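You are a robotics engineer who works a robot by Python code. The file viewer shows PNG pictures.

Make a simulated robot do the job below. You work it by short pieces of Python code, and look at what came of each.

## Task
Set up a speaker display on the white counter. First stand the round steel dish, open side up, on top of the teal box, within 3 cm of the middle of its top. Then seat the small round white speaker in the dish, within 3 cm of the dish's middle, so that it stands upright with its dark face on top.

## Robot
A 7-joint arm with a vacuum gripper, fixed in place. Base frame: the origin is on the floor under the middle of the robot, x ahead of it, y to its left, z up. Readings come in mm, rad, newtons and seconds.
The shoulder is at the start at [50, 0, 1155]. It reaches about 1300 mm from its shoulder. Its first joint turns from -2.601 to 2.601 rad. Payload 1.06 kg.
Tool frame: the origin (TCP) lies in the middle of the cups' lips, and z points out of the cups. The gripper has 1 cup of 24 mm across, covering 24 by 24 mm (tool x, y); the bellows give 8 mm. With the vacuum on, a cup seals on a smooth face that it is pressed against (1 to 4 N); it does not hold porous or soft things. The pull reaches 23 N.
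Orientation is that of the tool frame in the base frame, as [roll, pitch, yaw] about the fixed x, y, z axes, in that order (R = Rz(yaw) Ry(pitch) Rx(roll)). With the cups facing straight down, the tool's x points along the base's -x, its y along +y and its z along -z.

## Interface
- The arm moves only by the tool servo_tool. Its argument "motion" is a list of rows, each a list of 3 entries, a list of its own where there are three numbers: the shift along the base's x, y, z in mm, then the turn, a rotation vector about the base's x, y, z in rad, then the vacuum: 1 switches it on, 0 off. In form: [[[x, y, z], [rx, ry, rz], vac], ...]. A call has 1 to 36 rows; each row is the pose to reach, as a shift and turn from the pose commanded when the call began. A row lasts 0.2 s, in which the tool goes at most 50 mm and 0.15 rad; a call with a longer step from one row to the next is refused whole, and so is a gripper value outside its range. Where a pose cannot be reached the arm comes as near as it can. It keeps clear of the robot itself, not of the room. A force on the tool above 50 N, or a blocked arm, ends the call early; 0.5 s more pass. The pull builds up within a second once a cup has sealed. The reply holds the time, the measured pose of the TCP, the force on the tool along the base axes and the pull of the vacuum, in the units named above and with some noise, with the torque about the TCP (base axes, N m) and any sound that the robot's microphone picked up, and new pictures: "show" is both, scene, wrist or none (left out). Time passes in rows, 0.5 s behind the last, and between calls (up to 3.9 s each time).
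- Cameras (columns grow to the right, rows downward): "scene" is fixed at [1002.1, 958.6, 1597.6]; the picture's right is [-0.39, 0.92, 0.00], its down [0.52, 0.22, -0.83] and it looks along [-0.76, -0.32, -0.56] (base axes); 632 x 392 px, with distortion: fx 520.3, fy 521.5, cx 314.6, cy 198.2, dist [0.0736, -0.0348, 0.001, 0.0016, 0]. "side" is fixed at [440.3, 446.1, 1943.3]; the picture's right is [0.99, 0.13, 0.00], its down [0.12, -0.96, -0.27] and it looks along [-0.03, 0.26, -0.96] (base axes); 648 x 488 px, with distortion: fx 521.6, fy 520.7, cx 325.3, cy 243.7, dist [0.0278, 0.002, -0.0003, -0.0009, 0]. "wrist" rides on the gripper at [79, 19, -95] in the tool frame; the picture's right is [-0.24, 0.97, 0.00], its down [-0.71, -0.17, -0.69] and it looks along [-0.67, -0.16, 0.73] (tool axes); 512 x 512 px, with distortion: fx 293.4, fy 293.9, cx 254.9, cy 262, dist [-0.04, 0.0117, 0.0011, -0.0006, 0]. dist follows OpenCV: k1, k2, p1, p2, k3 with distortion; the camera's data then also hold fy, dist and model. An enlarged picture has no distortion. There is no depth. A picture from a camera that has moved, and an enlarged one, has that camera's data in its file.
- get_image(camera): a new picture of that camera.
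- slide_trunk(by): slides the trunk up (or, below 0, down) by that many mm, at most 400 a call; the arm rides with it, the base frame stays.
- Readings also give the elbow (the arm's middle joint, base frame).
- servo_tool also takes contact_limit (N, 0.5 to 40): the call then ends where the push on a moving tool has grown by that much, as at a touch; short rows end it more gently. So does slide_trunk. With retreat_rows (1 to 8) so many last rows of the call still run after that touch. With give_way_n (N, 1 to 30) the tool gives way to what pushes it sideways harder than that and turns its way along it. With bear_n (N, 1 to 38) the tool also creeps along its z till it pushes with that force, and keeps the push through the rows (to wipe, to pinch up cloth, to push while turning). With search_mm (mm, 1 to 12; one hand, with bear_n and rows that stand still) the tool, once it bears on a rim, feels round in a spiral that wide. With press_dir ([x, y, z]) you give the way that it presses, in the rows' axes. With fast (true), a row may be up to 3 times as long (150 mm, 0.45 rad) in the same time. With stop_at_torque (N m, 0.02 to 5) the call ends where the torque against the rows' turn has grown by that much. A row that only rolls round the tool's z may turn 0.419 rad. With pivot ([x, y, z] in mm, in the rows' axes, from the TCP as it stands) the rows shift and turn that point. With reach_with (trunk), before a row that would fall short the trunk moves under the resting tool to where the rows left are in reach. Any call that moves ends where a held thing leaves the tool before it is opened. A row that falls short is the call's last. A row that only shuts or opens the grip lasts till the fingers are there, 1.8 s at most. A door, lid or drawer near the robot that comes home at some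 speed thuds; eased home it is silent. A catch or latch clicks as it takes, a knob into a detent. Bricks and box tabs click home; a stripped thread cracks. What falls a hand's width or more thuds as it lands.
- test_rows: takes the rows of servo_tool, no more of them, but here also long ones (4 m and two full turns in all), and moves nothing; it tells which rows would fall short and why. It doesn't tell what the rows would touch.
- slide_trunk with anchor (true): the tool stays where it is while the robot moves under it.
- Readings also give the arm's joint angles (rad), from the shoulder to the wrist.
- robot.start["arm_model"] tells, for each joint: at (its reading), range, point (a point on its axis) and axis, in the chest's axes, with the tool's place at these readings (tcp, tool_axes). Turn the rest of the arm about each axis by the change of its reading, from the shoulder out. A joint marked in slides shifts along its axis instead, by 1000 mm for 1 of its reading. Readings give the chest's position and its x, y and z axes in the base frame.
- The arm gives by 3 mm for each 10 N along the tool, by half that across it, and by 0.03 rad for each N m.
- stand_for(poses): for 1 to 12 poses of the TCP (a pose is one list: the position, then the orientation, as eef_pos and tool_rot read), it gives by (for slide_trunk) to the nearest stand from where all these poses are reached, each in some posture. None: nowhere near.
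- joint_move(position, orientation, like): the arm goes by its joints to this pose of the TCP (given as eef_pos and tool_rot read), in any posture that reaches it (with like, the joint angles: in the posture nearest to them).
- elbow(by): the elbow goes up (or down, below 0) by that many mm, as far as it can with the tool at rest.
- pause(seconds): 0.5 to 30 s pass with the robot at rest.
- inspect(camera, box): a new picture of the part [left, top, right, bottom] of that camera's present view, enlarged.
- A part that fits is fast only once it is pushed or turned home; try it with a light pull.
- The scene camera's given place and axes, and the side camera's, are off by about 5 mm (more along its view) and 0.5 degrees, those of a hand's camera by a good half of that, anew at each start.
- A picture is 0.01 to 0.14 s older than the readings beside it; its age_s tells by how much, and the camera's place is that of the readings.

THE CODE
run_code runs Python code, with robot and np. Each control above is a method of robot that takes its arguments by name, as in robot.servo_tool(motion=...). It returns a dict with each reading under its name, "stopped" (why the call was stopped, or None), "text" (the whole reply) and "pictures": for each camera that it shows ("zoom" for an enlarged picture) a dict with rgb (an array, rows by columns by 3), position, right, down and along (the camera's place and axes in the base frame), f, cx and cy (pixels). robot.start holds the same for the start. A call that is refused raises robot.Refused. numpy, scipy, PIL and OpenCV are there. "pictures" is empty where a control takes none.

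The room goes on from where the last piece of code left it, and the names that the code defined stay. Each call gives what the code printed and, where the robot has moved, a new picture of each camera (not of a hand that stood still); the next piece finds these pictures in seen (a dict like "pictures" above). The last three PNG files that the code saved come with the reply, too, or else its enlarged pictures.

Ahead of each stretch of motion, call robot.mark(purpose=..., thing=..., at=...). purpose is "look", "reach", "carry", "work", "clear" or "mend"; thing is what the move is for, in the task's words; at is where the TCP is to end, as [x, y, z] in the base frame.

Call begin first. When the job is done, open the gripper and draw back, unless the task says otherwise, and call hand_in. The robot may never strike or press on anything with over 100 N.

Request:
begin()

```text
The code runs in /workdir/runs/start0.
clock: 0.0
eef_pos: [262.5, 903.1, 1270.9]
tool_rot: [3.141, 0.001, 3.14]
ft_force: [0.6, 0.6, 0.5]
wrist_torque: [-0.02, -0.04, 0.0]
pull: 0.0
joint angles: [-1.34, 1.894, 0.248, 0.248, 0.0, -1.894, 1.34]
elbow: [240.3, 810.9, 1433.4]
trunk travel left (down, up): [-650.0, 60.0]
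chest position: [-0.1, 0.9, 1154.5]
chest axes: [[1.0, -0.0002, 0.0], [0.0002, 1.0, -0.0002], [0.0, 0.0002, 1.0]]
at 0 s; pictures: scene, wrist, side
```

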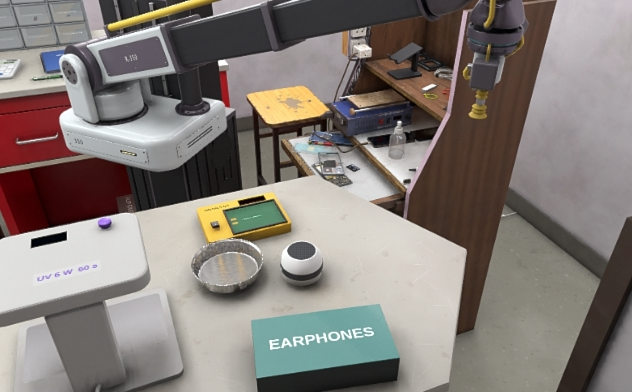

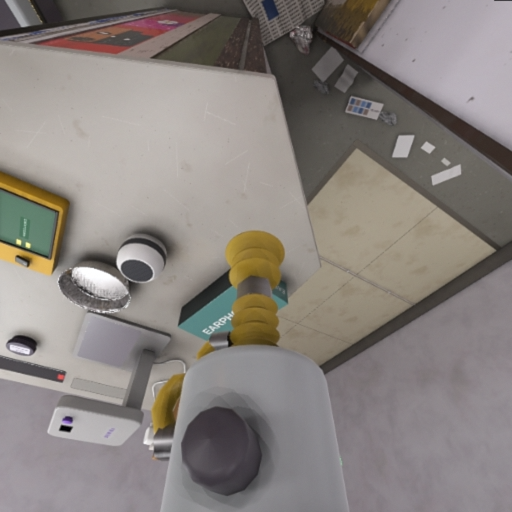

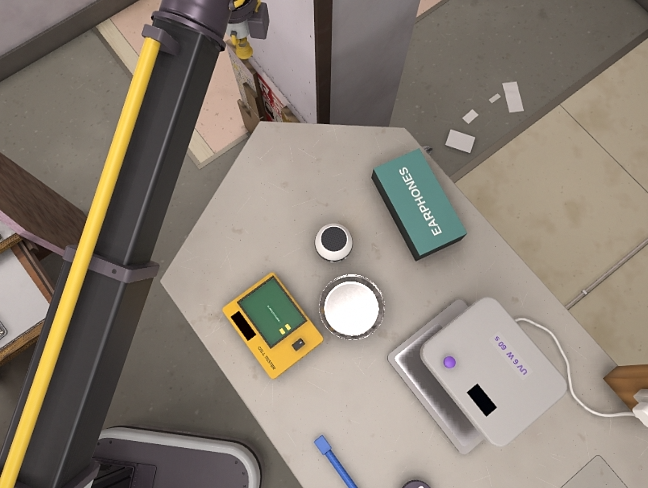

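```python
import numpy as np, cv2
from PIL import Image
S=robot.start
print(S.keys())
for k,p in S['pictures'].items():
    print(k,{a:b for a,b in p.items() if a!='rgb'})
print(S['arm_model'])
Z={}
def ins(name,cam,box):
    r=robot.inspect(camera=cam,box=box)
    p=r['pictures']['zoom']; Z[name]=p
    Image.fromarray(p['rgb']).save(name+'.png')
    print(name,p['rgb'].shape,{a:b for a,b in p.items() if a!='rgb'})
    return p
ins('side_ds','side',[285,210,415,350]);
ins('scene_ds','scene',[180,215,335,310]);
ins('wrist_ds','wrist',[45,210,185,335]);
```

```text
dict_keys(['stopped', 'text', 'clock', 'eef_pos', 'tool_rot', 'ft_force', 'wrist_torque', 'pull', 'joint angles', 'elbow', 'trunk travel left (down, up)', 'chest position', 'chest axes', 'pictures', 'arm_model'])
scene {'position': array([1002.1,  958.6, 1597.6]), 'right': array([-0.3895,  0.921 ,  0.    ]), 'down': array([ 0.5169,  0.2185, -0.8277]), 'along': array([-0.7624, -0.3224, -0.5612]), 'f': 520.3, 'cx': 314.6, 'cy': 198.2, 'fy': 521.5, 'dist': array([ 0.0736, -0.0348,  0.001 ,  0.0016,  0.    ]), 'model': 'radial', 'age_s': 0.037}
wrist {'position': array([ 183.8,  922. , 1365.2]), 'right': array([2.359e-01, 9.718e-01, 7.000e-04]), 'down': array([ 0.7072, -0.1721,  0.6857]), 'along': array([ 0.6665, -0.1612, -0.7279]), 'f': 293.4, 'cx': 254.9, 'cy': 262.0, 'fy': 293.9, 'dist': array([-0.04  ,  0.0117,  0.0011, -0.0006,  0.    ]), 'model': 'radial', 'age_s': 0.052}
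side {'position': array([ 440.3,  446.1, 1943.3]), 'right': array([0.992 , 0.1266, 0.    ]), 'down': array([ 0.122 , -0.9561, -0.2665]), 'along': array([-0.0337,  0.2644, -0.9638]), 'f': 521.6, 'cx': 325.3, 'cy': 243.7, 'fy': 520.7, 'dist': array([ 0.0278,  0.002 , -0.0003, -0.0009,  0.    ]), 'model': 'radial', 'age_s': 0.032}
{'at': [-1.33989, 1.89281, 0.24836, 0.24836, 0.0, -1.89281, 1.34006], 'range': [[-2.56563, 2.56563], [0.66323, 2.40855], [0.0, 0.31416], [0.0, 0.31416], [-2.86234, 2.86234], [-2.00713, 2.00713], [-3.00197, 3.00197]], 'point': [[50.0, -0.2, -129.9], [50.0, -0.3, 0.1], [182.1, 561.5, 192.8], [240.4, 809.3, 277.8], [240.4, 809.3, 277.8], [262.1, 901.6, 309.4], [262.1, 901.6, 244.4]], 'axis': [[0.0, 0.0002, -1.0], [0.9735, -0.2289, -0.0001], [0.2171, 0.9233, 0.3167], [0.2171, 0.9233, 0.3167], [0.2171, 0.9233, 0.3167], [0.9734, -0.2289, 0.0], [0.0, 0.0002, -1.0]], 'slides': [False, False, True, True, False, False, False], 'tcp': [262.1, 901.6, 116.4], 'tool_axes': [[-1.0, 0.0002, 0.0], [0.0002, 1.0, 0.0002], [0.0, 0.0002, -1.0]]}
side_ds (488, 648, 3) {'position': array([ 440.3,  446.1, 1943.3]), 'right': array([0.992 , 0.1266, 0.    ]), 'down': array([ 0.122 , -0.9561, -0.2665]), 'along': array([-0.0337,  0.2644, -0.9638]), 'f': 1815.6, 'cx': 237.9, 'cy': 117.3, 'age_s': 0.032}
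scene_ds (389, 632, 3) {'position': array([1002.1,  958.6, 1597.6]), 'right': array([-0.3895,  0.921 ,  0.    ]), 'down': array([ 0.5169,  0.2185, -0.8277]), 'along': array([-0.7624, -0.3224, -0.5612]), 'f': 2127.3, 'cx': 548.4, 'cy': -66.4, 'age_s': 0.037}
wrist_ds (512, 512, 3) {'position': array([ 183.8,  922. , 1365.2]), 'right': array([2.359e-01, 9.718e-01, 7.000e-04]), 'down': array([ 0.7072, -0.1721,  0.6857]), 'along': array([ 0.6665, -0.1612, -0.7279]), 'f': 1045.3, 'cx': 761.3, 'cy': 218.5, 'age_s': 0.052}
at 0 s; pictures: side_ds.png, scene_ds.png, wrist_ds.png
```

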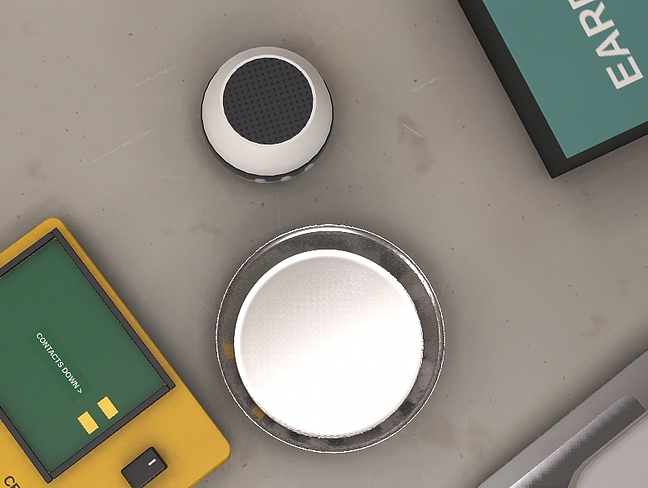

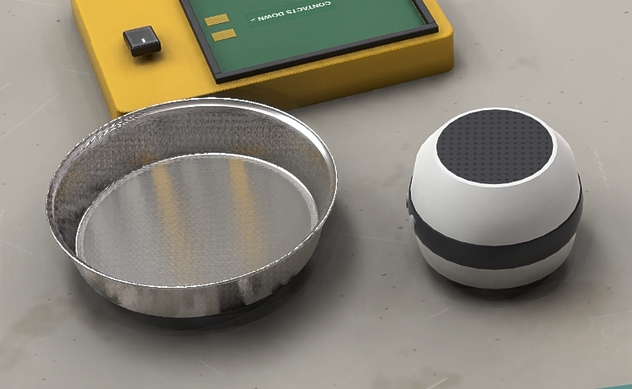

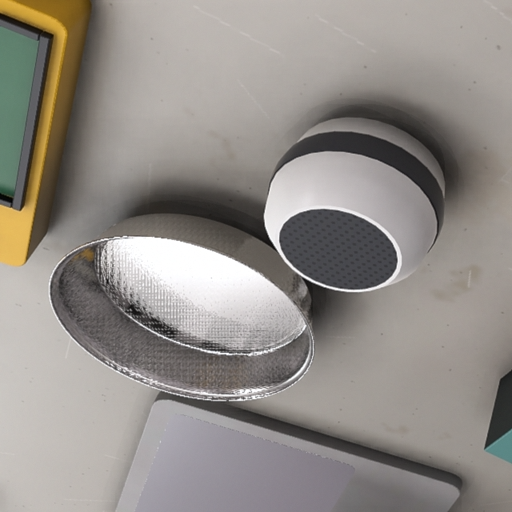

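```python
ins('side_box','side',[355,140,485,270]);
ins('scene_box','scene',[235,290,415,392]);
ins('wrist_box','wrist',[165,235,305,375]);
```

```text
side_box (488, 648, 3) {'position': array([ 440.3,  446.1, 1943.3]), 'right': array([0.992 , 0.1266, 0.    ]), 'down': array([ 0.122 , -0.9561, -0.2665]), 'along': array([-0.0337,  0.2644, -0.9638]), 'f': 1954.6, 'cx': -30.5, 'cy': 388.8, 'age_s': 0.032}
scene_box (389, 632, 3) {'position': array([1002.1,  958.6, 1597.6]), 'right': array([-0.3895,  0.921 ,  0.    ]), 'down': array([ 0.5169,  0.2185, -0.8277]), 'along': array([-0.7624, -0.3224, -0.5612]), 'f': 1835.9, 'cx': 279.8, 'cy': -303.7, 'age_s': 0.037}
wrist_box (512, 512, 3) {'position': array([ 183.8,  922. , 1365.2]), 'right': array([2.359e-01, 9.718e-01, 7.000e-04]), 'down': array([ 0.7072, -0.1721,  0.6857]), 'along': array([ 0.6665, -0.1612, -0.7279]), 'f': 1065.4, 'cx': 328.8, 'cy': 98.9, 'age_s': 0.052}
at 0 s; pictures: side_box.png, scene_box.png, wrist_box.png
```

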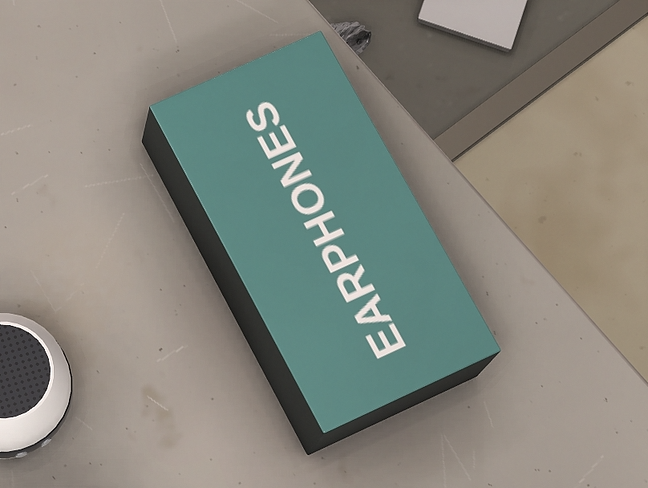

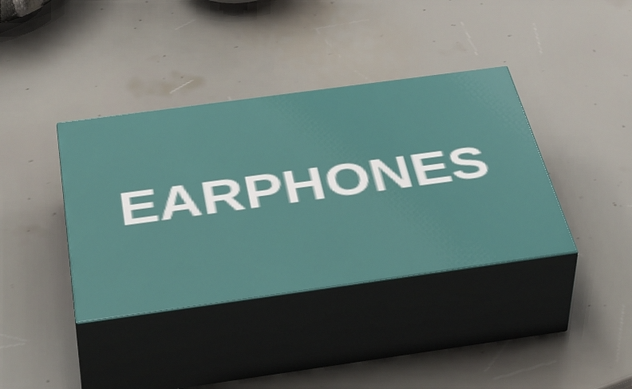

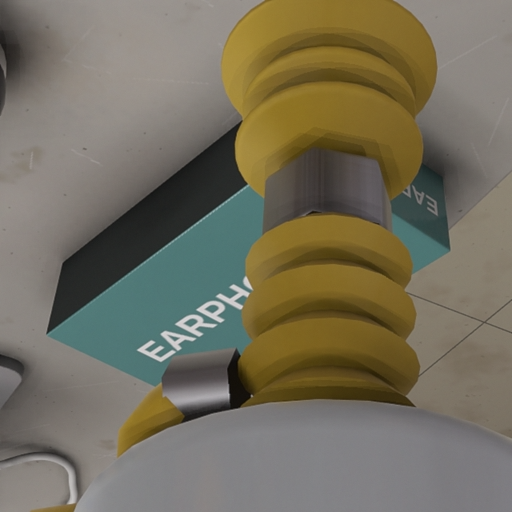

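```python
def ray(p,uv):
    u,v=uv
    if 'dist' in p:
        K=np.array([[p['f'],0,p['cx']],[0,p['fy'],p['cy']],[0,0,1]])
        x,y=cv2.undistortPoints(np.array([[[u,v]]],float),K,np.array(p['dist'])).ravel()
    else:
        x,y=(u-p['cx'])/p['f'],(v-p['cy'])/p['f']
    d=p['along']+x*p['right']+y*p['down']
    return np.array(p['position']),d/np.linalg.norm(d)
def tri(obs):
    A=np.zeros((3,3));b=np.zeros(3);R=[]
    for p,uv in obs:
        o,d=ray(p,uv);M=np.eye(3)-np.outer(d,d);A+=M;b+=M@o;R.append((o,M))
    X=np.linalg.solve(A,b)
    return X.round(1),[round(float(np.linalg.norm(M@(X-o))),1) for o,M in R]
def onz(p,uv,z):
    o,d=ray(p,uv);return o+d*(z-o[2])/d[2]
def proj(p,X):
    q=np.atleast_2d(X)-p['position']
    c=np.stack([q@p['right'],q@p['down'],q@p['along']],1)
    if 'dist' in p:
        K=np.array([[p['f'],0,p['cx']],[0,p['fy'],p['cy']],[0,0,1]])
        return cv2.projectPoints(c,np.zeros(3),np.zeros(3),K,np.array(p['dist']))[0].reshape(-1,2)
    return np.stack([p['cx']+p['f']*c[:,0]/c[:,2],p['cy']+p['f']*c[:,1]/c[:,2]],1)
sb,cb,wb=Z['side_box'],Z['scene_box'],Z['wrist_box']
C=[tri([(sb,(324,432)),(cb,(57,124)),(wb,(47,333))]),
tri([(sb,(150,107)),(cb,(507,67))]),
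tri([(sb,(321,31)),(cb,(578,252)),(wb,(450,250))]),
tri([(sb,(500,350)),(cb,(77,323))])]
for c in C:print(c)
print(np.mean([c[0] for c in C],0))
print('bottom',tri([(sb,(307,455)),(wb,(62,263))]), tri([(cb,(567,330)),(wb,(443,177))]))
sd,cd,wd=Z['side_ds'],Z['scene_ds'],Z['wrist_ds']
print('spk top',tri([(sd,(268,100)),(cd,(495,146)),(wd,(339,249))]))
print('dish rim',tri([(sd,(331,338)),(cd,(192,192)),(wd,(181,318))]))
print('dish floor',tri([(sd,(329,344)),(cd,(197,225))]))
```

```text
(array([ 577.8,  686.4, 1063.7]), [2.7, 2.5, 2.1])
(array([ 479.8,  839. , 1060.7]), [2.1, 2.1])
(array([ 560. ,  888.1, 1064.8]), [2.8, 2.2, 2.1])
(array([ 655.8,  737.4, 1061. ]), [1.5, 1.5])
[ 568.35   787.725 1062.55 ]
bottom (array([ 574.5,  686.2, 1025.2]), [0.6, 0.6]) (array([ 562.3,  887.5, 1020.2]), [0.9, 0.9])
spk top (array([ 426.3,  693.9, 1072.8]), [3.2, 3.0, 2.2])
dish rim (array([ 470.9,  583.1, 1047.9]), [2.7, 3.1, 2.9])
dish floor (array([ 470.2,  583.8, 1027. ]), [1.8, 1.8])
at 0 s; pictures: none, as the robot has not moved
```

```python
from scipy.optimize import least_squares
from PIL import ImageDraw
def circ(c,r,n=120):
    t=np.linspace(0,2*np.pi,n);return np.stack([c[0]+r*np.cos(t),c[1]+r*np.sin(t),np.full(n,c[2])],1)
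def darkell(p,seed,thr=110):
    g=cv2.GaussianBlur(p['rgb'].mean(2).astype(np.float32),(0,0),0.8)
    n,l=cv2.connectedComponents((g<thr).astype(np.uint8))
    m=(l==l[seed[1],seed[0]]).astype(np.uint8)
    c=max(cv2.findContours(m,cv2.RETR_EXTERNAL,cv2.CHAIN_APPROX_NONE)[0],key=len).reshape(-1,2)
    return c
def fitc(p,pts,z):
    P=np.array([onz(p,uv,z) for uv in pts])
    r=least_squares(lambda q:np.hypot(P[:,0]-q[0],P[:,1]-q[1])-q[2],[*P[:,:2].mean(0),20],loss='soft_l1')
    return r.x.round(1),round(float(r.fun.std()),2)
for p,s in [(sd,(268,100)),(cd,(495,146)),(wd,(339,249))]:
    c=darkell(p,s,130);print(cv2.fitEllipse(c),fitc(p,c,1073))
rim={'s':[(216,338),(446,338),(331,224),(331,453),(250,257),(412,419),(412,257),(250,419)],
'c':[(46,203),(338,183),(200,97),(180,287),(100,126),(290,116),(100,273),(290,257)],
'w':[(49,287),(314,350),(120,236),(238,401),(100,356),(290,387)]}
for p,k in [(sd,'s'),(cd,'c'),(wd,'w')]:print(k,fitc(p,rim[k],1048))
print(fitc(sd,[(235,344),(423,344),(329,250),(329,437)],1025))
print(robot.stand_for(poses=[[471,583,1022,np.pi,0,np.pi],[568,788,1062,np.pi,0,np.pi],[426,694,1070,np.pi,0,np.pi],[568,788,1200,np.pi,0,np.pi]]))
print(robot.test_rows(motion=[[[471-262.5,583-903,1120-1271],[0,0,0],0],[[471-262.5,583-903,1020-1271],[0,0,0],0],[[471-262.5,583-903,1120-1271],[0,0,0],0],[[568-262.5,788-903,1120-1271],[0,0,0],0],[[568-262.5,788-903,1060-1271],[0,0,0],0],[[426-262.5,694-903,1070-1271],[0,0,0],0]]))
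```

```text
((267.4830017089844, 100.56636810302734), (85.80567932128906, 89.3484878540039), 94.1796646118164) (array([423.4, 695.4,  22.3]), 0.14)
((494.2867736816406, 146.3843231201172), (73.0340576171875, 115.07540893554688), 88.8390884399414) (array([430.8, 694.5,  21.9]), 0.18)
((337.8937072753906, 248.84019470214844), (73.8139419555664, 119.82745361328125), 107.13040161132812) (array([428.6, 690.9,  22.1]), 0.16)
s (array([469. , 585.9,  56.9]), 0.29)
c (array([472.5, 583.6,  56.5]), 0.71)
w (array([476.7, 578.9,  57.1]), 1.06)
(array([469. , 586.4,  47.6]), 0.05)
{'stopped': None, 'text': 'by: 0.0', 'by': 0.0, 'pictures': {}}
{'stopped': None, 'text': 'every row is in reach', 'every row is in reach': '', 'pictures': {}}
at 0 s; pictures: scene, wrist, side
```

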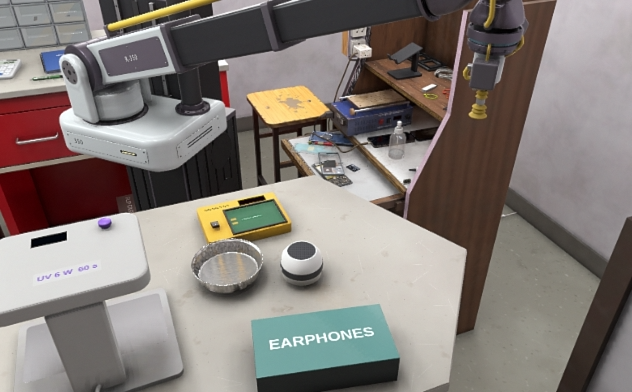

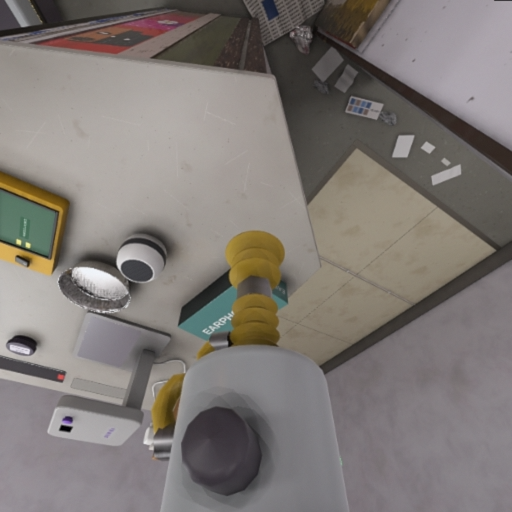

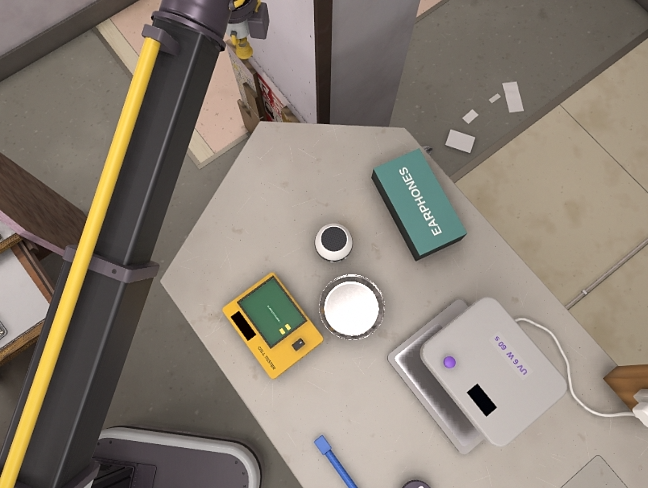

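```python
sc,si,wr=S['pictures']['scene'],S['pictures']['side'],S['pictures']['wrist']
print('button',tri([(si,(449,362)),(sc,(104,222)),(wr,(68,419))]))
zb=tri([(si,(449,362)),(sc,(104,222))])[0][2]-5
for uv in [(421,347),(490,297),(567,392),(498,446)]:print(onz(si,uv,zb).round())
print('tcp seen',proj(sc,S['eef_pos']),proj(si,S['eef_pos']),proj(wr,S['eef_pos']))
ins('scene_g','scene',[430,10,540,130]);ins('side_g','side',[200,0,300,75]);
print(proj(Z['scene_g'],S['eef_pos']),proj(Z['side_g'],S['eef_pos']))
```

```text
button (array([ 609.2,  501.8, 1196.3]), [2.2, 1.9, 0.9])
[ 568.  519. 1190.]
[ 662.  603. 1190.]
[ 772.  484. 1190.]
[ 680.  402. 1190.]
tcp seen [[477.3147139  112.96113803]] [[245.0637771   55.00119568]] [[255.21224553 248.38518218]]
scene_g (389, 632, 3) {'position': array([1002.1,  958.6, 1597.6]), 'right': array([-0.3895,  0.921 ,  0.    ]), 'down': array([ 0.5169,  0.2185, -0.8277]), 'along': array([-0.7624, -0.3224, -0.5612]), 'f': 1709.9, 'cx': -236.1, 'cy': 610.0, 'age_s': 0.037}
side_g (488, 648, 3) {'position': array([ 440.3,  446.1, 1943.3]), 'right': array([0.992 , 0.1266, 0.    ]), 'down': array([ 0.122 , -0.9561, -0.2665]), 'along': array([-0.0337,  0.2644, -0.9638]), 'f': 3396.3, 'cx': 811.1, 'cy': 1580.5, 'age_s': 0.032}
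[[293.46645709 332.84231147]] [[291.62175027 355.74017714]]
at 0 s; pictures: scene_g.png, side_g.png
```

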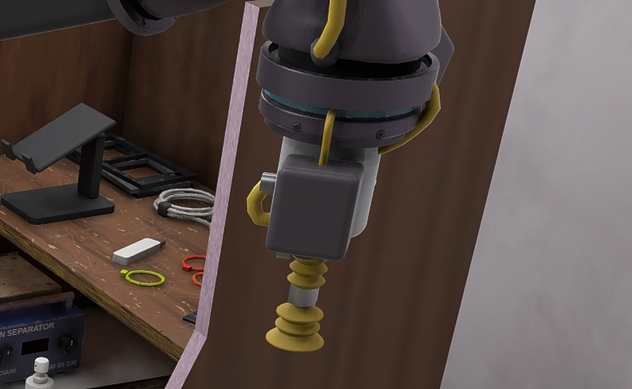

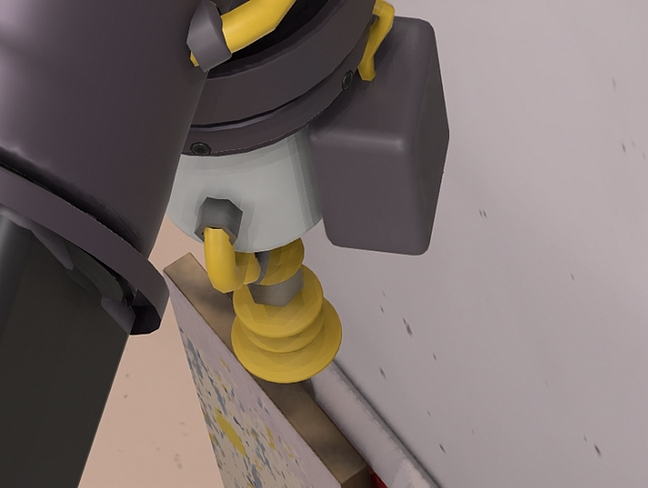

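```python
from scipy.interpolate import CubicSpline, PchipInterpolator
def rows(pts,vac,step=36,rot=None):
    # smooth path through the relative waypoints, eased at both ends
    P=np.array([[0,0,0]]+[list(p) for p in pts],float)
    s=np.r_[0,np.cumsum(np.linalg.norm(np.diff(P,axis=0),axis=1))]
    f=PchipInterpolator(s,P)
    Q=f(np.linspace(0,s[-1],400));L=np.r_[0,np.cumsum(np.linalg.norm(np.diff(Q,axis=0),axis=1))]
    n=max(2,int(np.ceil(1.5*L[-1]/step)))
    t=np.linspace(0,1,n+1)[1:];e=3*t**2-2*t**3
    rot=np.zeros(3) if rot is None else np.array(rot)
    return [[[float(np.interp(x*L[-1],L,Q[:,k])) for k in range(3)],(rot*x).tolist(),vac] for x in e]
def rep(r):print(r['text'])
cur=np.array(S['eef_pos'])
tgt=np.array([471,584,1085.])
m=rows([np.array([450,617,1150])-cur,tgt-cur],0,step=44)
print(len(m),robot.test_rows(motion=m)['text'])
robot.mark(purpose='reach',thing='round steel dish',at=[471,584,1025])
r=robot.servo_tool(motion=m);rep(r)
```

```text
16 every row is in reach
clock: 3.7
eef_pos: [469.2, 582.0, 1084.5]
tool_rot: [3.141, 0.001, 3.14]
ft_force: [0.0, 0.8, 0.6]
wrist_torque: [0.03, 0.01, 0.0]
pull: 0.1
joint angles: [-0.946, 1.74, 0.124, 0.124, 0.0, -1.74, 0.946]
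elbow: [413.1, 504.7, 1262.4]
joints allow a turn about the tool's z of: [1.92, -3.84]
trunk travel left (down, up): [-650.0, 60.0]
chest position: [-0.2, 0.8, 1154.5]
chest axes: [[1.0, 0.0, 0.0001], [0.0, 1.0, -0.0002], [-0.0001, 0.0002, 1.0]]
at 4 s; pictures: scene, wrist, side
```

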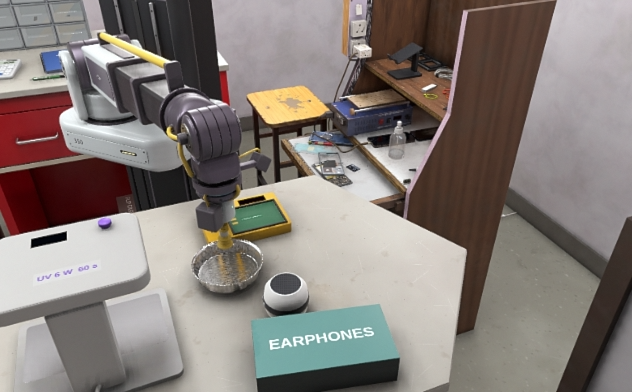

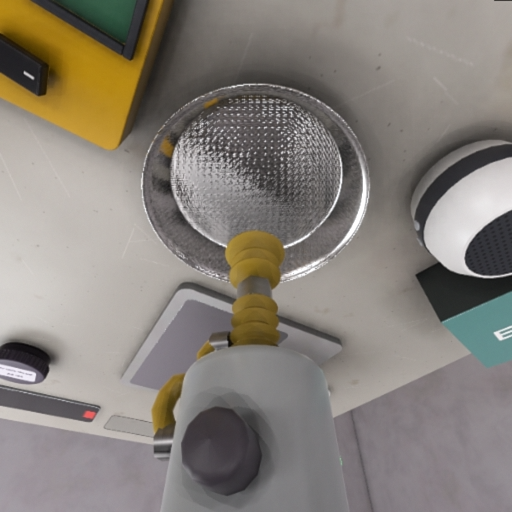

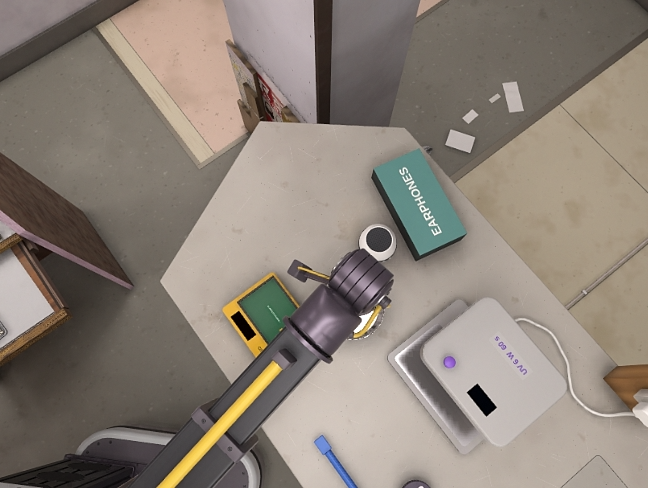

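```python
w1=seen['wrist'];print({a:b for a,b in w1.items() if a!='rgb'})
ins('side_s2','side',[335,195,435,290]);
ins('scene_s2','scene',[180,225,335,330]);
ins('wrist_d2','wrist',[130,60,380,310]);
```

```text
{'position': array([ 390.2,  602.2, 1179.8]), 'right': array([ 2.35e-01,  9.72e-01, -2.00e-04]), 'down': array([ 0.7075, -0.1709,  0.6858]), 'along': array([ 0.6665, -0.1613, -0.7279]), 'f': 293.4, 'cx': 254.9, 'cy': 262.0, 'fy': 293.9, 'dist': array([-0.04  ,  0.0117,  0.0011, -0.0006,  0.    ]), 'model': 'radial', 'age_s': 0.036}
side_s2 (488, 648, 3) {'position': array([ 440.3,  446.1, 1943.3]), 'right': array([0.992 , 0.1266, 0.    ]), 'down': array([ 0.122 , -0.9561, -0.2665]), 'along': array([-0.0337,  0.2644, -0.9638]), 'f': 2674.4, 'cx': 17.9, 'cy': 249.9, 'age_s': 0.049}
scene_s2 (389, 632, 3) {'position': array([1002.1,  958.6, 1597.6]), 'right': array([-0.3895,  0.921 ,  0.    ]), 'down': array([ 0.5169,  0.2185, -0.8277]), 'along': array([-0.7624, -0.3224, -0.5612]), 'f': 1944.4, 'cx': 528.2, 'cy': -99.4, 'age_s': 0.054}
wrist_d2 (512, 512, 3) {'position': array([ 390.2,  602.2, 1179.8]), 'right': array([ 2.35e-01,  9.72e-01, -2.00e-04]), 'down': array([ 0.7075, -0.1709,  0.6858]), 'along': array([ 0.6665, -0.1613, -0.7279]), 'f': 586.6, 'cx': 255.3, 'cy': 414.5, 'age_s': 0.036}
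at 4 s; pictures: side_s2.png, scene_s2.png, wrist_d2.png
```

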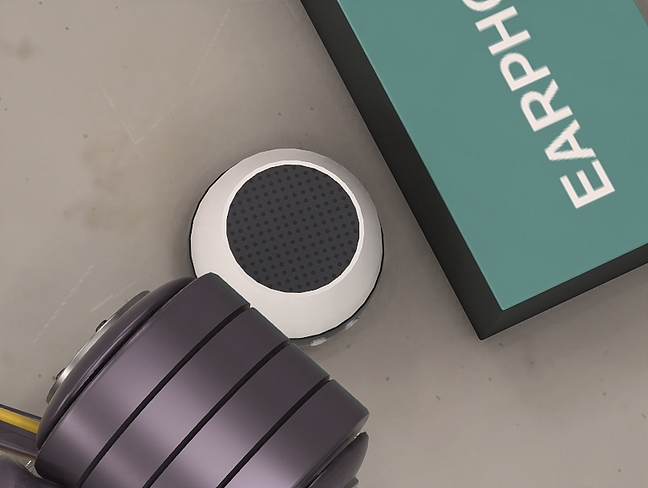

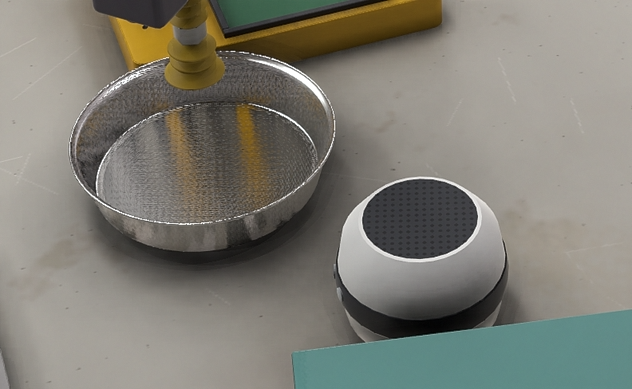

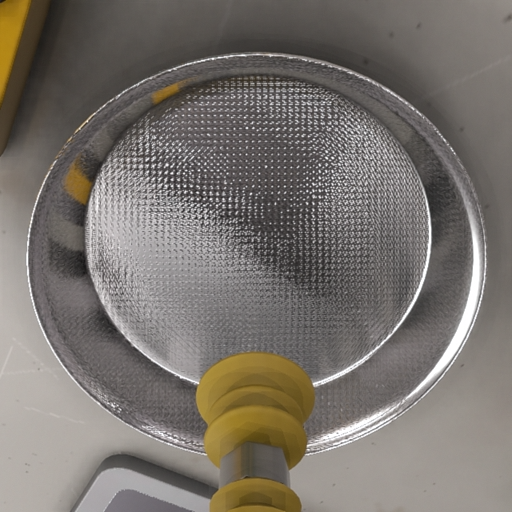

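```python
w=Z['wrist_d2']
rimp=[(27,255),(487,258),(256,52),(100,108),(400,101),(60,361),(150,434),(440,379),(350,441)]
flo=[(85,235),(431,230),(120,328),(180,379),(400,324),(340,375),(256,75)]
for z in (1044,1048,1052):print('rim',z,fitc(w,rimp,z))
for z in (1022,1026,1030):print('floor',z,fitc(w,flo,z))
for p,s in [(Z['side_s2'],(293,228)),(Z['scene_s2'],(420,218))]:
    c=darkell(p,s,130);print(fitc(p,c,1073))
```

```text
rim 1044 (array([476.1, 581.9,  60.3]), 0.29)
rim 1048 (array([473.6, 582.5,  58.5]), 0.28)
rim 1052 (array([471.1, 583.1,  56.7]), 0.27)
floor 1022 (array([475.9, 582.3,  50.6]), 0.43)
floor 1026 (array([473.7, 582.8,  49.4]), 0.42)
floor 1030 (array([471.5, 583.3,  48.1]), 0.41)
(array([501. , 704.3,  22.4]), 0.11)
(array([507.4, 703.7,  22. ]), 0.16)
at 4 s; pictures: none, as the robot has not moved
```

```python
robot.mark(purpose='reach',thing='round steel dish',at=[471.5,583.5,1026])
r=robot.servo_tool(motion=rows([[2,1.5,-43]],0,step=24));print(r['eef_pos'],r['ft_force'])
r=robot.servo_tool(motion=[[[0,0,-3*i],[0,0,0],1] for i in range(1,9)],contact_limit=2.5);rep(r)
r=robot.pause(seconds=0.8);rep(r)
```

```text
[472.7, 584.0, 1041.4] [0.5, 0.0, 0.2]
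clock: 6.5
eef_pos: [472.4, 584.4, 1031.4]
tool_rot: [3.141, 0.001, 3.14]
ft_force: [0.0, 0.7, -1.0]
wrist_torque: [0.0, 0.0, -0.01]
pull: 23.2
joint angles: [-0.946, 1.667, 0.122, 0.122, 0.0, -1.667, 0.946]
elbow: [411.0, 501.2, 1211.9]
joints allow a turn about the tool's z of: [1.92, -3.84]
trunk travel left (down, up): [-650.0, 60.0]
chest position: [-0.1, 0.7, 1154.5]
chest axes: [[1.0, 0.0, 0.0], [0.0, 1.0, -0.0001], [0.0, 0.0001, 1.0]]
stopped in row 6: the force on the tool changed by as much as was asked; the commanded pose now lies on the row's line, as far along as the tool got
clock: 7.3
eef_pos: [472.4, 584.4, 1031.4]
tool_rot: [3.141, 0.001, 3.14]
ft_force: [0.1, 0.5, 0.4]
mean force: [-0.11, 0.27, -0.72]
wrist_torque: [-0.03, 0.03, 0.03]
pull: 23.1
joint angles: [-0.946, 1.667, 0.122, 0.122, 0.0, -1.667, 0.946]
elbow: [411.0, 501.2, 1211.9]
trunk travel left (down, up): [-650.0, 60.0]
chest position: [-0.1, 0.7, 1154.5]
chest axes: [[1.0, 0.0, 0.0], [0.0, 1.0, -0.0001], [0.0, 0.0001, 1.0]]
at 7 s; pictures: scene, wrist, side
```

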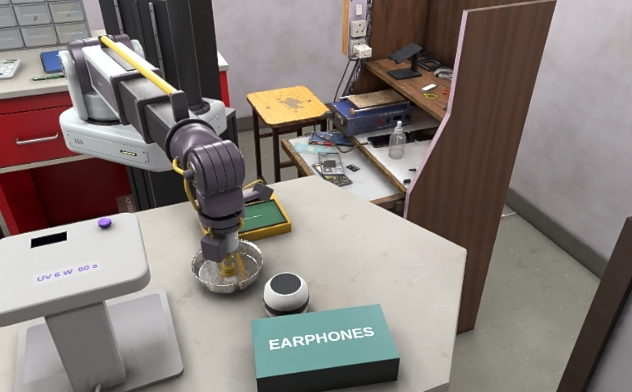

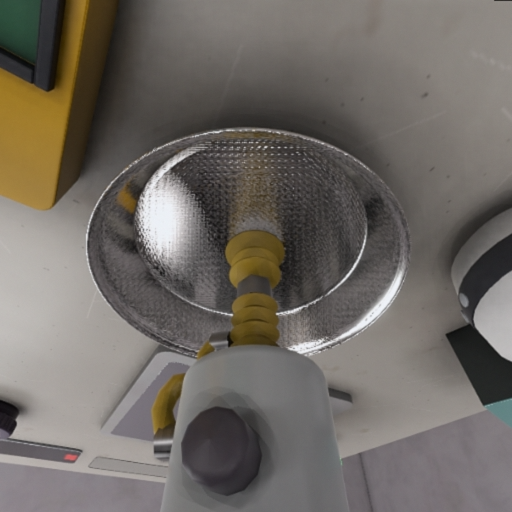

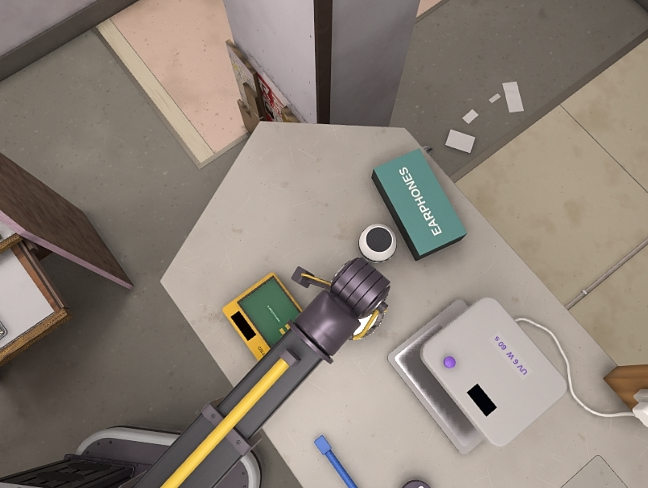

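```python
cur=np.array(r['eef_pos'])
robot.mark(purpose='carry',thing='round steel dish',at=[568,788,1071])
m=rows([np.array([473,586,1085])-cur,np.array([492,626,1122])-cur,np.array([550,750,1122])-cur,np.array([568.5,788,1092])-cur],1,step=32)
print(len(m))
r=robot.servo_tool(motion=m);rep(r)
```

```text
15
clock: 10.8
eef_pos: [569.1, 787.6, 1091.6]
tool_rot: [3.141, 0.001, 3.14]
ft_force: [-0.2, -0.1, -1.8]
wrist_torque: [0.02, 0.02, 0.01]
pull: 23.3
joint angles: [-0.988, 1.707, 0.236, 0.236, 0.0, -1.707, 0.99]
elbow: [512.9, 705.9, 1272.6]
joints allow a turn about the tool's z of: [1.92, -3.84]
trunk travel left (down, up): [-650.0, 60.0]
chest position: [-0.1, 0.8, 1154.5]
chest axes: [[1.0, 0.0, 0.0], [0.0, 1.0, -0.0002], [0.0, 0.0002, 1.0]]
at 11 s; pictures: scene, wrist, side
```

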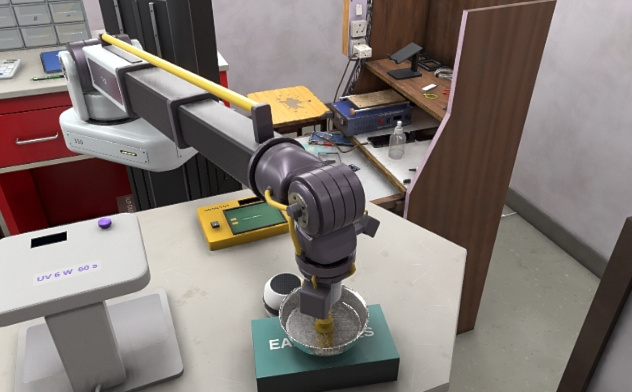

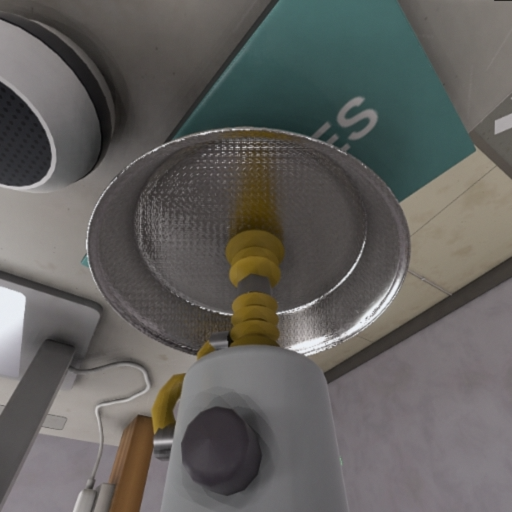

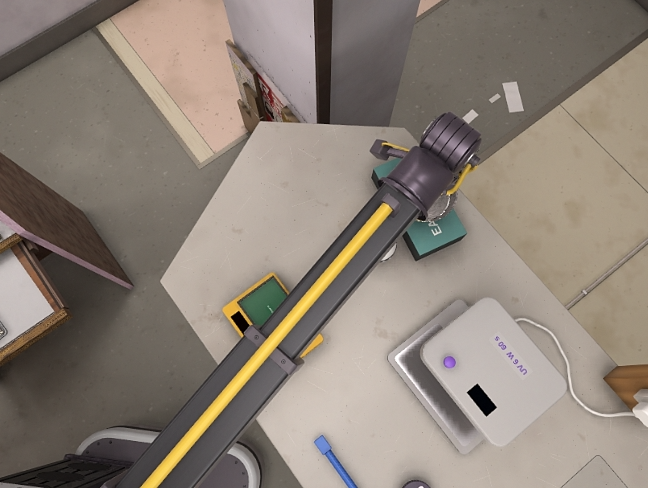

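```python
w=seen['wrist']
for z in (1062,1065):
    a=onz(w,(475,150),z);b=onz(w,(81,262),z);print(z,a.round(1),b.round(1),((a+b)/2).round(1),np.linalg.norm(a-b))
print(proj(w,np.array([c[0] for c in C])).round())
rimp=[(86,248),(410,245),(248,128),(130,166),(370,170),(130,322),(370,322),(190,353),(320,353)]
for z in (1110,1113,1116):print(z,fitc(w,rimp,z))
ins('scene_b3','scene',[235,265,415,392]);
```

```text
1062 [ 561.1  888.4 1062. ] [ 579.1  681.6 1062. ] [ 570.1  785.  1062. ] 207.5600498285216
1065 [ 559.4  886.4 1065. ] [ 577.   684.7 1065. ] [ 568.2  785.5 1065. ] 202.51401944371156
[[ 85. 261.]
 [355. -92.]
 [479. 150.]
 [215. 323.]]
1110 (array([571.4, 785.8,  58.2]), 0.76)
1113 (array([568.2, 786.7,  55.9]), 0.73)
1116 (array([565. , 787.6,  53.6]), 0.69)
scene_b3 (389, 632, 3) {'position': array([1002.1,  958.6, 1597.6]), 'right': array([-0.3895,  0.921 ,  0.    ]), 'down': array([ 0.5169,  0.2185, -0.8277]), 'along': array([-0.7624, -0.3224, -0.5612]), 'f': 1619.5, 'cx': 284.0, 'cy': -206.4, 'age_s': 0.049}
at 11 s; pictures: scene_b3.png
```

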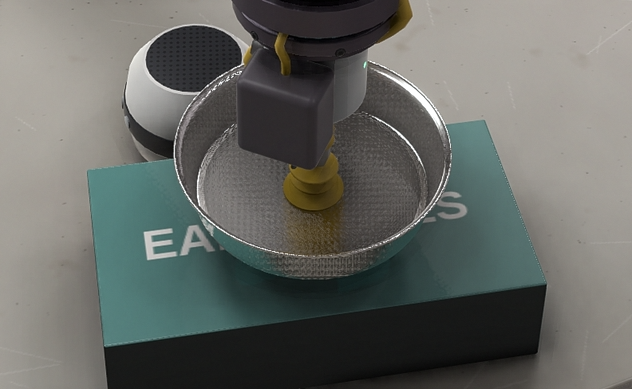

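```python
robot.mark(purpose='carry',thing='round steel dish',at=[569,787.5,1071])
r=robot.servo_tool(motion=[[[0,0,-z],[0,0,0],1] for z in (4,8,12,15,17,19,21,23,25,27,29,31)],contact_limit=3.5);rep(r)
```

```text
clock: 12.5
eef_pos: [569.4, 788.9, 1076.3]
tool_rot: [3.141, 0.001, 3.14]
ft_force: [-0.4, -0.3, -1.1]
wrist_torque: [-0.03, -0.01, 0.02]
pull: 23.4
joint angles: [-0.988, 1.691, 0.236, 0.236, 0.0, -1.691, 0.988]
elbow: [513.1, 702.9, 1257.6]
joints allow a turn about the tool's z of: [1.92, -3.84]
trunk travel left (down, up): [-650.0, 60.0]
chest position: [-0.1, 0.8, 1154.5]
chest axes: [[1.0, 0.0, 0.0], [0.0, 1.0, -0.0002], [0.0, 0.0002, 1.0]]
stopped in row 6: the force on the tool changed by as much as was asked; the commanded pose now lies on the row's line, as far along as the tool got
at 12 s; pictures: scene, wrist, side
```

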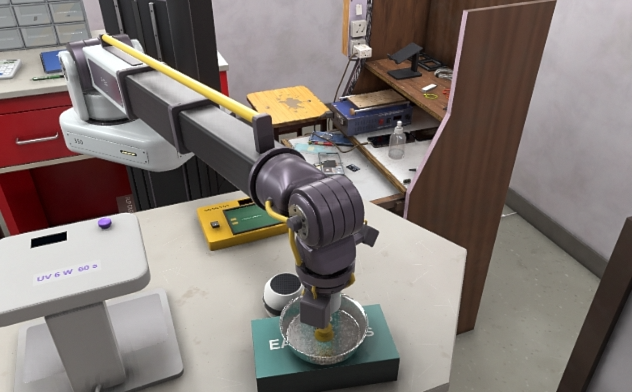

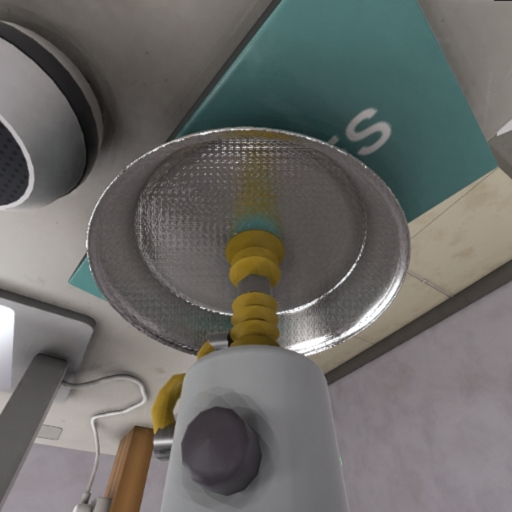

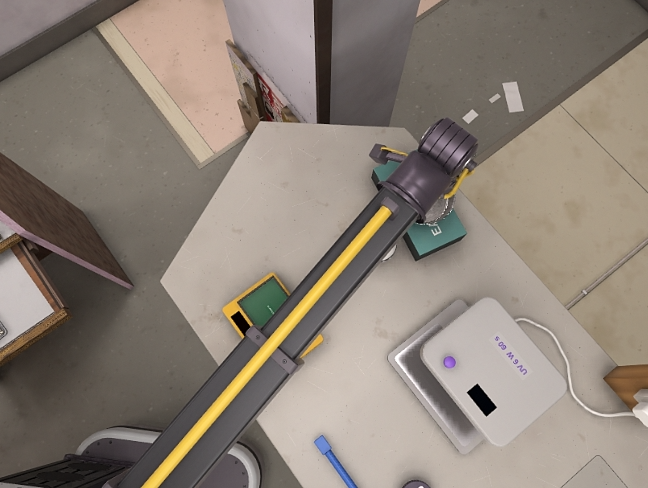

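```python
robot.mark(purpose='clear',thing='round steel dish',at=[567,785,1115])
r=robot.servo_tool(motion=[[[0,0,0],[0,0,0],0]]*2);print(r['pull'],r['ft_force'],r['eef_pos'])
if r['pull']<2:
    cur=np.array(r['eef_pos'])
    robot.mark(purpose='reach',thing='small round white speaker',at=[503.5,703,1075])
    m=rows([np.array([568.5,788,1108])-cur,np.array([552,766,1128])-cur,np.array([513,715,1124])-cur,np.array([503.5,703,1102])-cur],0,step=30)
    r=robot.servo_tool(motion=m);rep(r)
```

```text
0.1 [0.7, -0.1, 0.2] [569.4, 789.1, 1076.1]
clock: 15.3
eef_pos: [503.3, 702.0, 1100.9]
tool_rot: [3.141, 0.001, 3.14]
ft_force: [-0.3, -0.3, 0.2]
wrist_torque: [-0.01, 0.01, -0.02]
pull: 0.0
joint angles: [-0.997, 1.737, 0.183, 0.183, 0.0, -1.737, 0.998]
elbow: [452.1, 616.7, 1277.9]
joints allow a turn about the tool's z of: [1.92, -4.014]
trunk travel left (down, up): [-650.0, 60.0]
chest position: [-0.1, 0.8, 1154.5]
chest axes: [[1.0, 0.0, 0.0], [0.0, 1.0, -0.0002], [0.0, 0.0002, 1.0]]
at 15 s; pictures: scene, wrist, side
```

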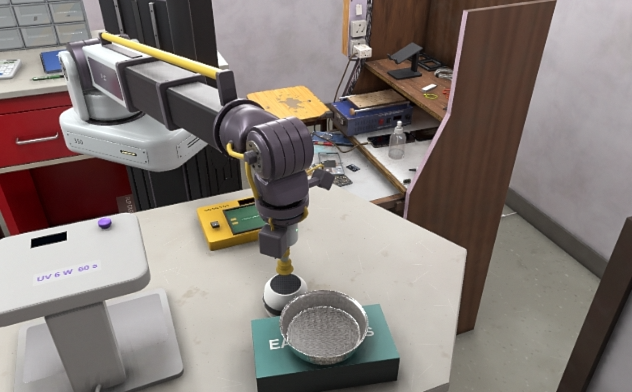

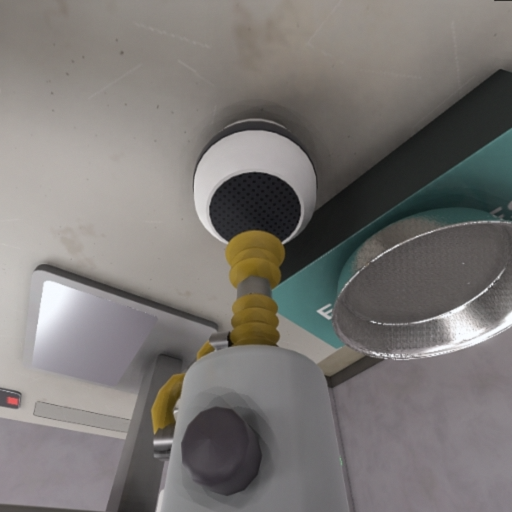

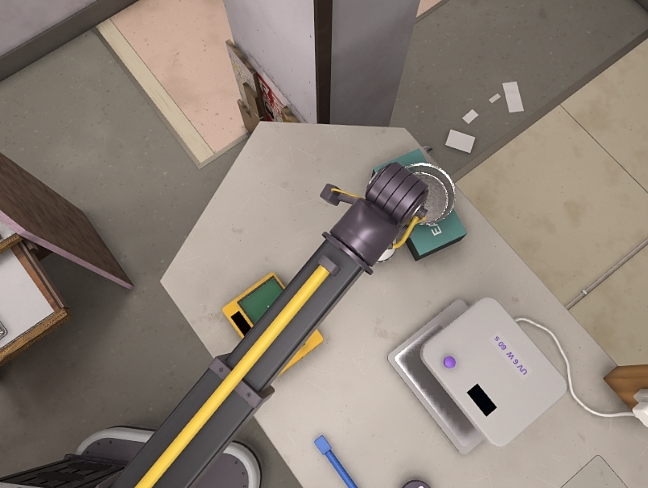

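```python
w=ins('wrist_s4','wrist',[185,115,325,255]);c4=ins('scene_s4','scene',[235,250,415,392]);
c=darkell(w,(255,300),100)
c=c[c[:,1]<400]
for z in (1071,1073,1075,1077):print(z,fitc(w,c,z),fitc(Z['scene_s2'],darkell(Z['scene_s2'],(420,218),130),z),fitc(Z['side_s2'],darkell(Z['side_s2'],(293,228),130),z))
```

```text
wrist_s4 (512, 512, 3) {'position': array([ 425.4,  721.7, 1195.7]), 'right': array([0.2339, 0.9723, 0.0013]), 'down': array([ 0.7086, -0.1714,  0.6845]), 'along': array([ 0.6657, -0.1593, -0.729 ]), 'f': 1059.7, 'cx': 255.1, 'cy': 537.1, 'age_s': 0.044}
scene_s4 (389, 632, 3) {'position': array([1002.1,  958.6, 1597.6]), 'right': array([-0.3895,  0.921 ,  0.    ]), 'down': array([ 0.5169,  0.2185, -0.8277]), 'along': array([-0.7624, -0.3224, -0.5612]), 'f': 1447.6, 'cx': 287.4, 'cy': -143.2, 'age_s': 0.029}
1071 (array([489.8, 708.6,  29.1]), 7.53) (array([505.5, 702.7,  22.1]), 0.16) (array([501.2, 704.9,  22.4]), 0.11)
1073 (array([488.8, 708.8,  28.6]), 7.4) (array([507.4, 703.7,  22. ]), 0.16) (array([501. , 704.3,  22.4]), 0.11)
1075 (array([487.8, 709.1,  28.1]), 7.28) (array([509.3, 704.6,  21.9]), 0.16) (array([500.9, 703.7,  22.3]), 0.11)
1077 (array([486.7, 709.3,  27.7]), 7.16) (array([511.2, 705.6,  21.8]), 0.16) (array([500.8, 703.1,  22.3]), 0.11)
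at 15 s; pictures: wrist_s4.png, scene_s4.png
```

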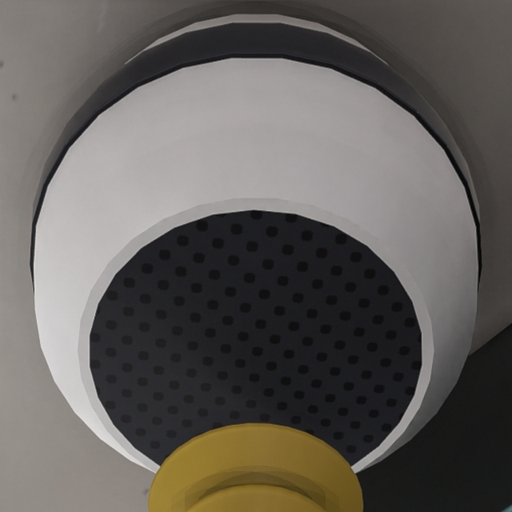

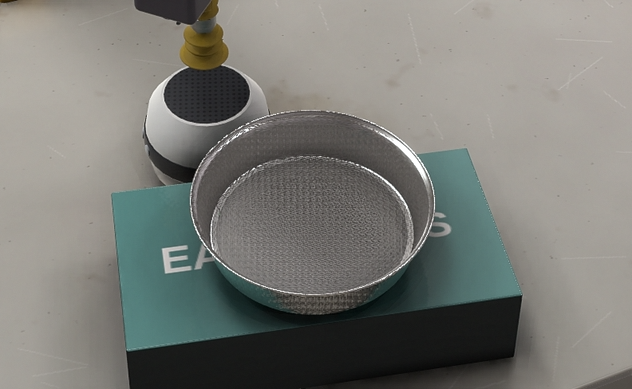

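```python
pts=[(90,355),(422,340),(256,210),(135,251),(372,250),(105,290),(410,298),(103,413),(410,405),(145,456),(372,449),(190,222),(320,222)]
for z in (1071,1073,1075,1077,1079):print(z,fitc(w,pts,z))
```

```text
1071 (array([507.2, 702.1,  23.2]), 0.16)
1073 (array([505.9, 702.5,  22.9]), 0.16)
1075 (array([504.6, 702.8,  22.5]), 0.16)
1077 (array([503.3, 703.1,  22.1]), 0.16)
1079 (array([502. , 703.4,  21.7]), 0.15)
at 15 s; pictures: none, as the robot has not moved
```

```python
robot.mark(purpose='reach',thing='small round white speaker',at=[503.7,703,1075])
r=robot.servo_tool(motion=[[[0.3,0.5,-z],[0,0,0],1 if z>14 else 0] for z in (4,9,14,18,21,24,26,28,30,32,34,36)],contact_limit=2.5);rep(r)
```

```text
clock: 17.4
eef_pos: [503.2, 702.0, 1075.3]
tool_rot: [3.141, 0.001, 3.14]
ft_force: [0.1, 0.2, -0.8]
wrist_torque: [0.0, -0.01, -0.01]
pull: 23.0
joint angles: [-0.998, 1.707, 0.182, 0.182, 0.0, -1.707, 0.998]
elbow: [448.0, 619.0, 1252.4]
joints allow a turn about the tool's z of: [1.92, -4.014]
trunk travel left (down, up): [-650.0, 60.0]
chest position: [-0.1, 0.8, 1154.5]
chest axes: [[1.0, 0.0, 0.0], [0.0, 1.0, -0.0002], [0.0, 0.0002, 1.0]]
stopped in row 8: the force on the tool changed by as much as was asked; the commanded pose now lies on the row's line, as far along as the tool got
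at 17 s; pictures: scene, wrist, side
```

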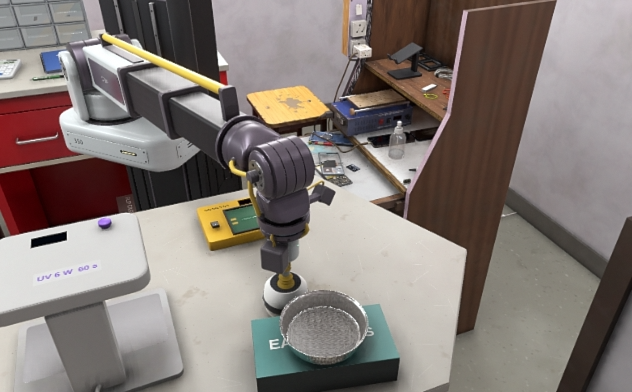

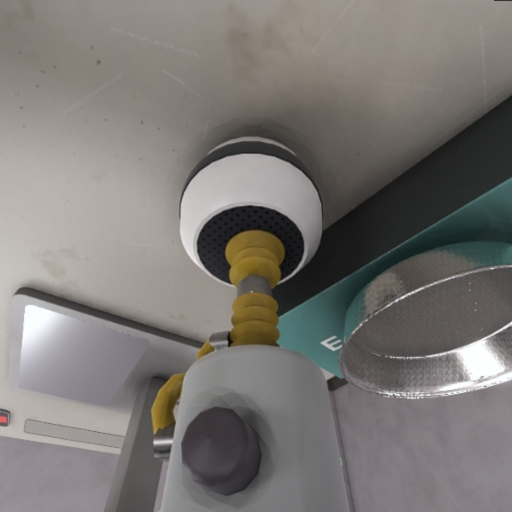

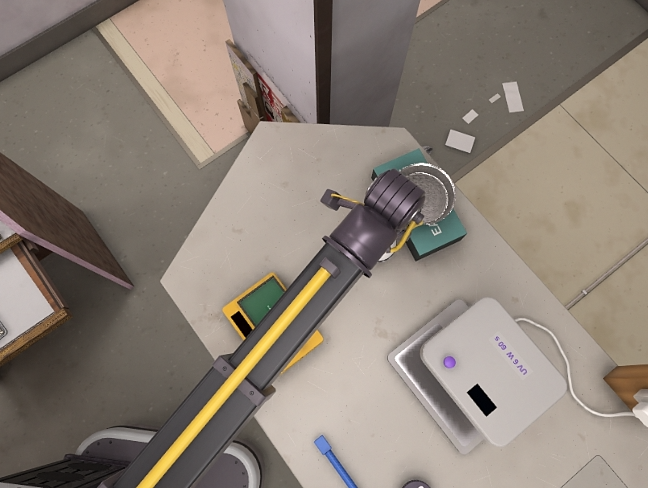

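```python
cur=np.array(r['eef_pos'])
robot.mark(purpose='carry',thing='small round white speaker',at=[569,787.5,1130])
m=rows([np.array([503.2,702,1150])-cur,np.array([516,719,1177])-cur,np.array([556,771,1177])-cur,np.array([568.7,787,1150])-cur],1,step=28)
print(len(m))
r=robot.servo_tool(motion=m);rep(r)
```

```text
12
clock: 20.3
eef_pos: [568.2, 787.4, 1149.7]
tool_rot: [-3.141, 0.001, 3.14]
ft_force: [-0.1, -0.9, -1.8]
wrist_torque: [-0.03, 0.02, 0.01]
pull: 23.5
joint angles: [-0.988, 1.768, 0.241, 0.241, 0.0, -1.77, 0.988]
elbow: [516.8, 704.8, 1323.8]
joints allow a turn about the tool's z of: [1.92, -3.84]
trunk travel left (down, up): [-650.0, 60.0]
chest position: [-0.1, 0.8, 1154.5]
chest axes: [[1.0, 0.0, 0.0], [0.0, 1.0, -0.0002], [0.0, 0.0002, 1.0]]
at 20 s; pictures: scene, wrist, side
```

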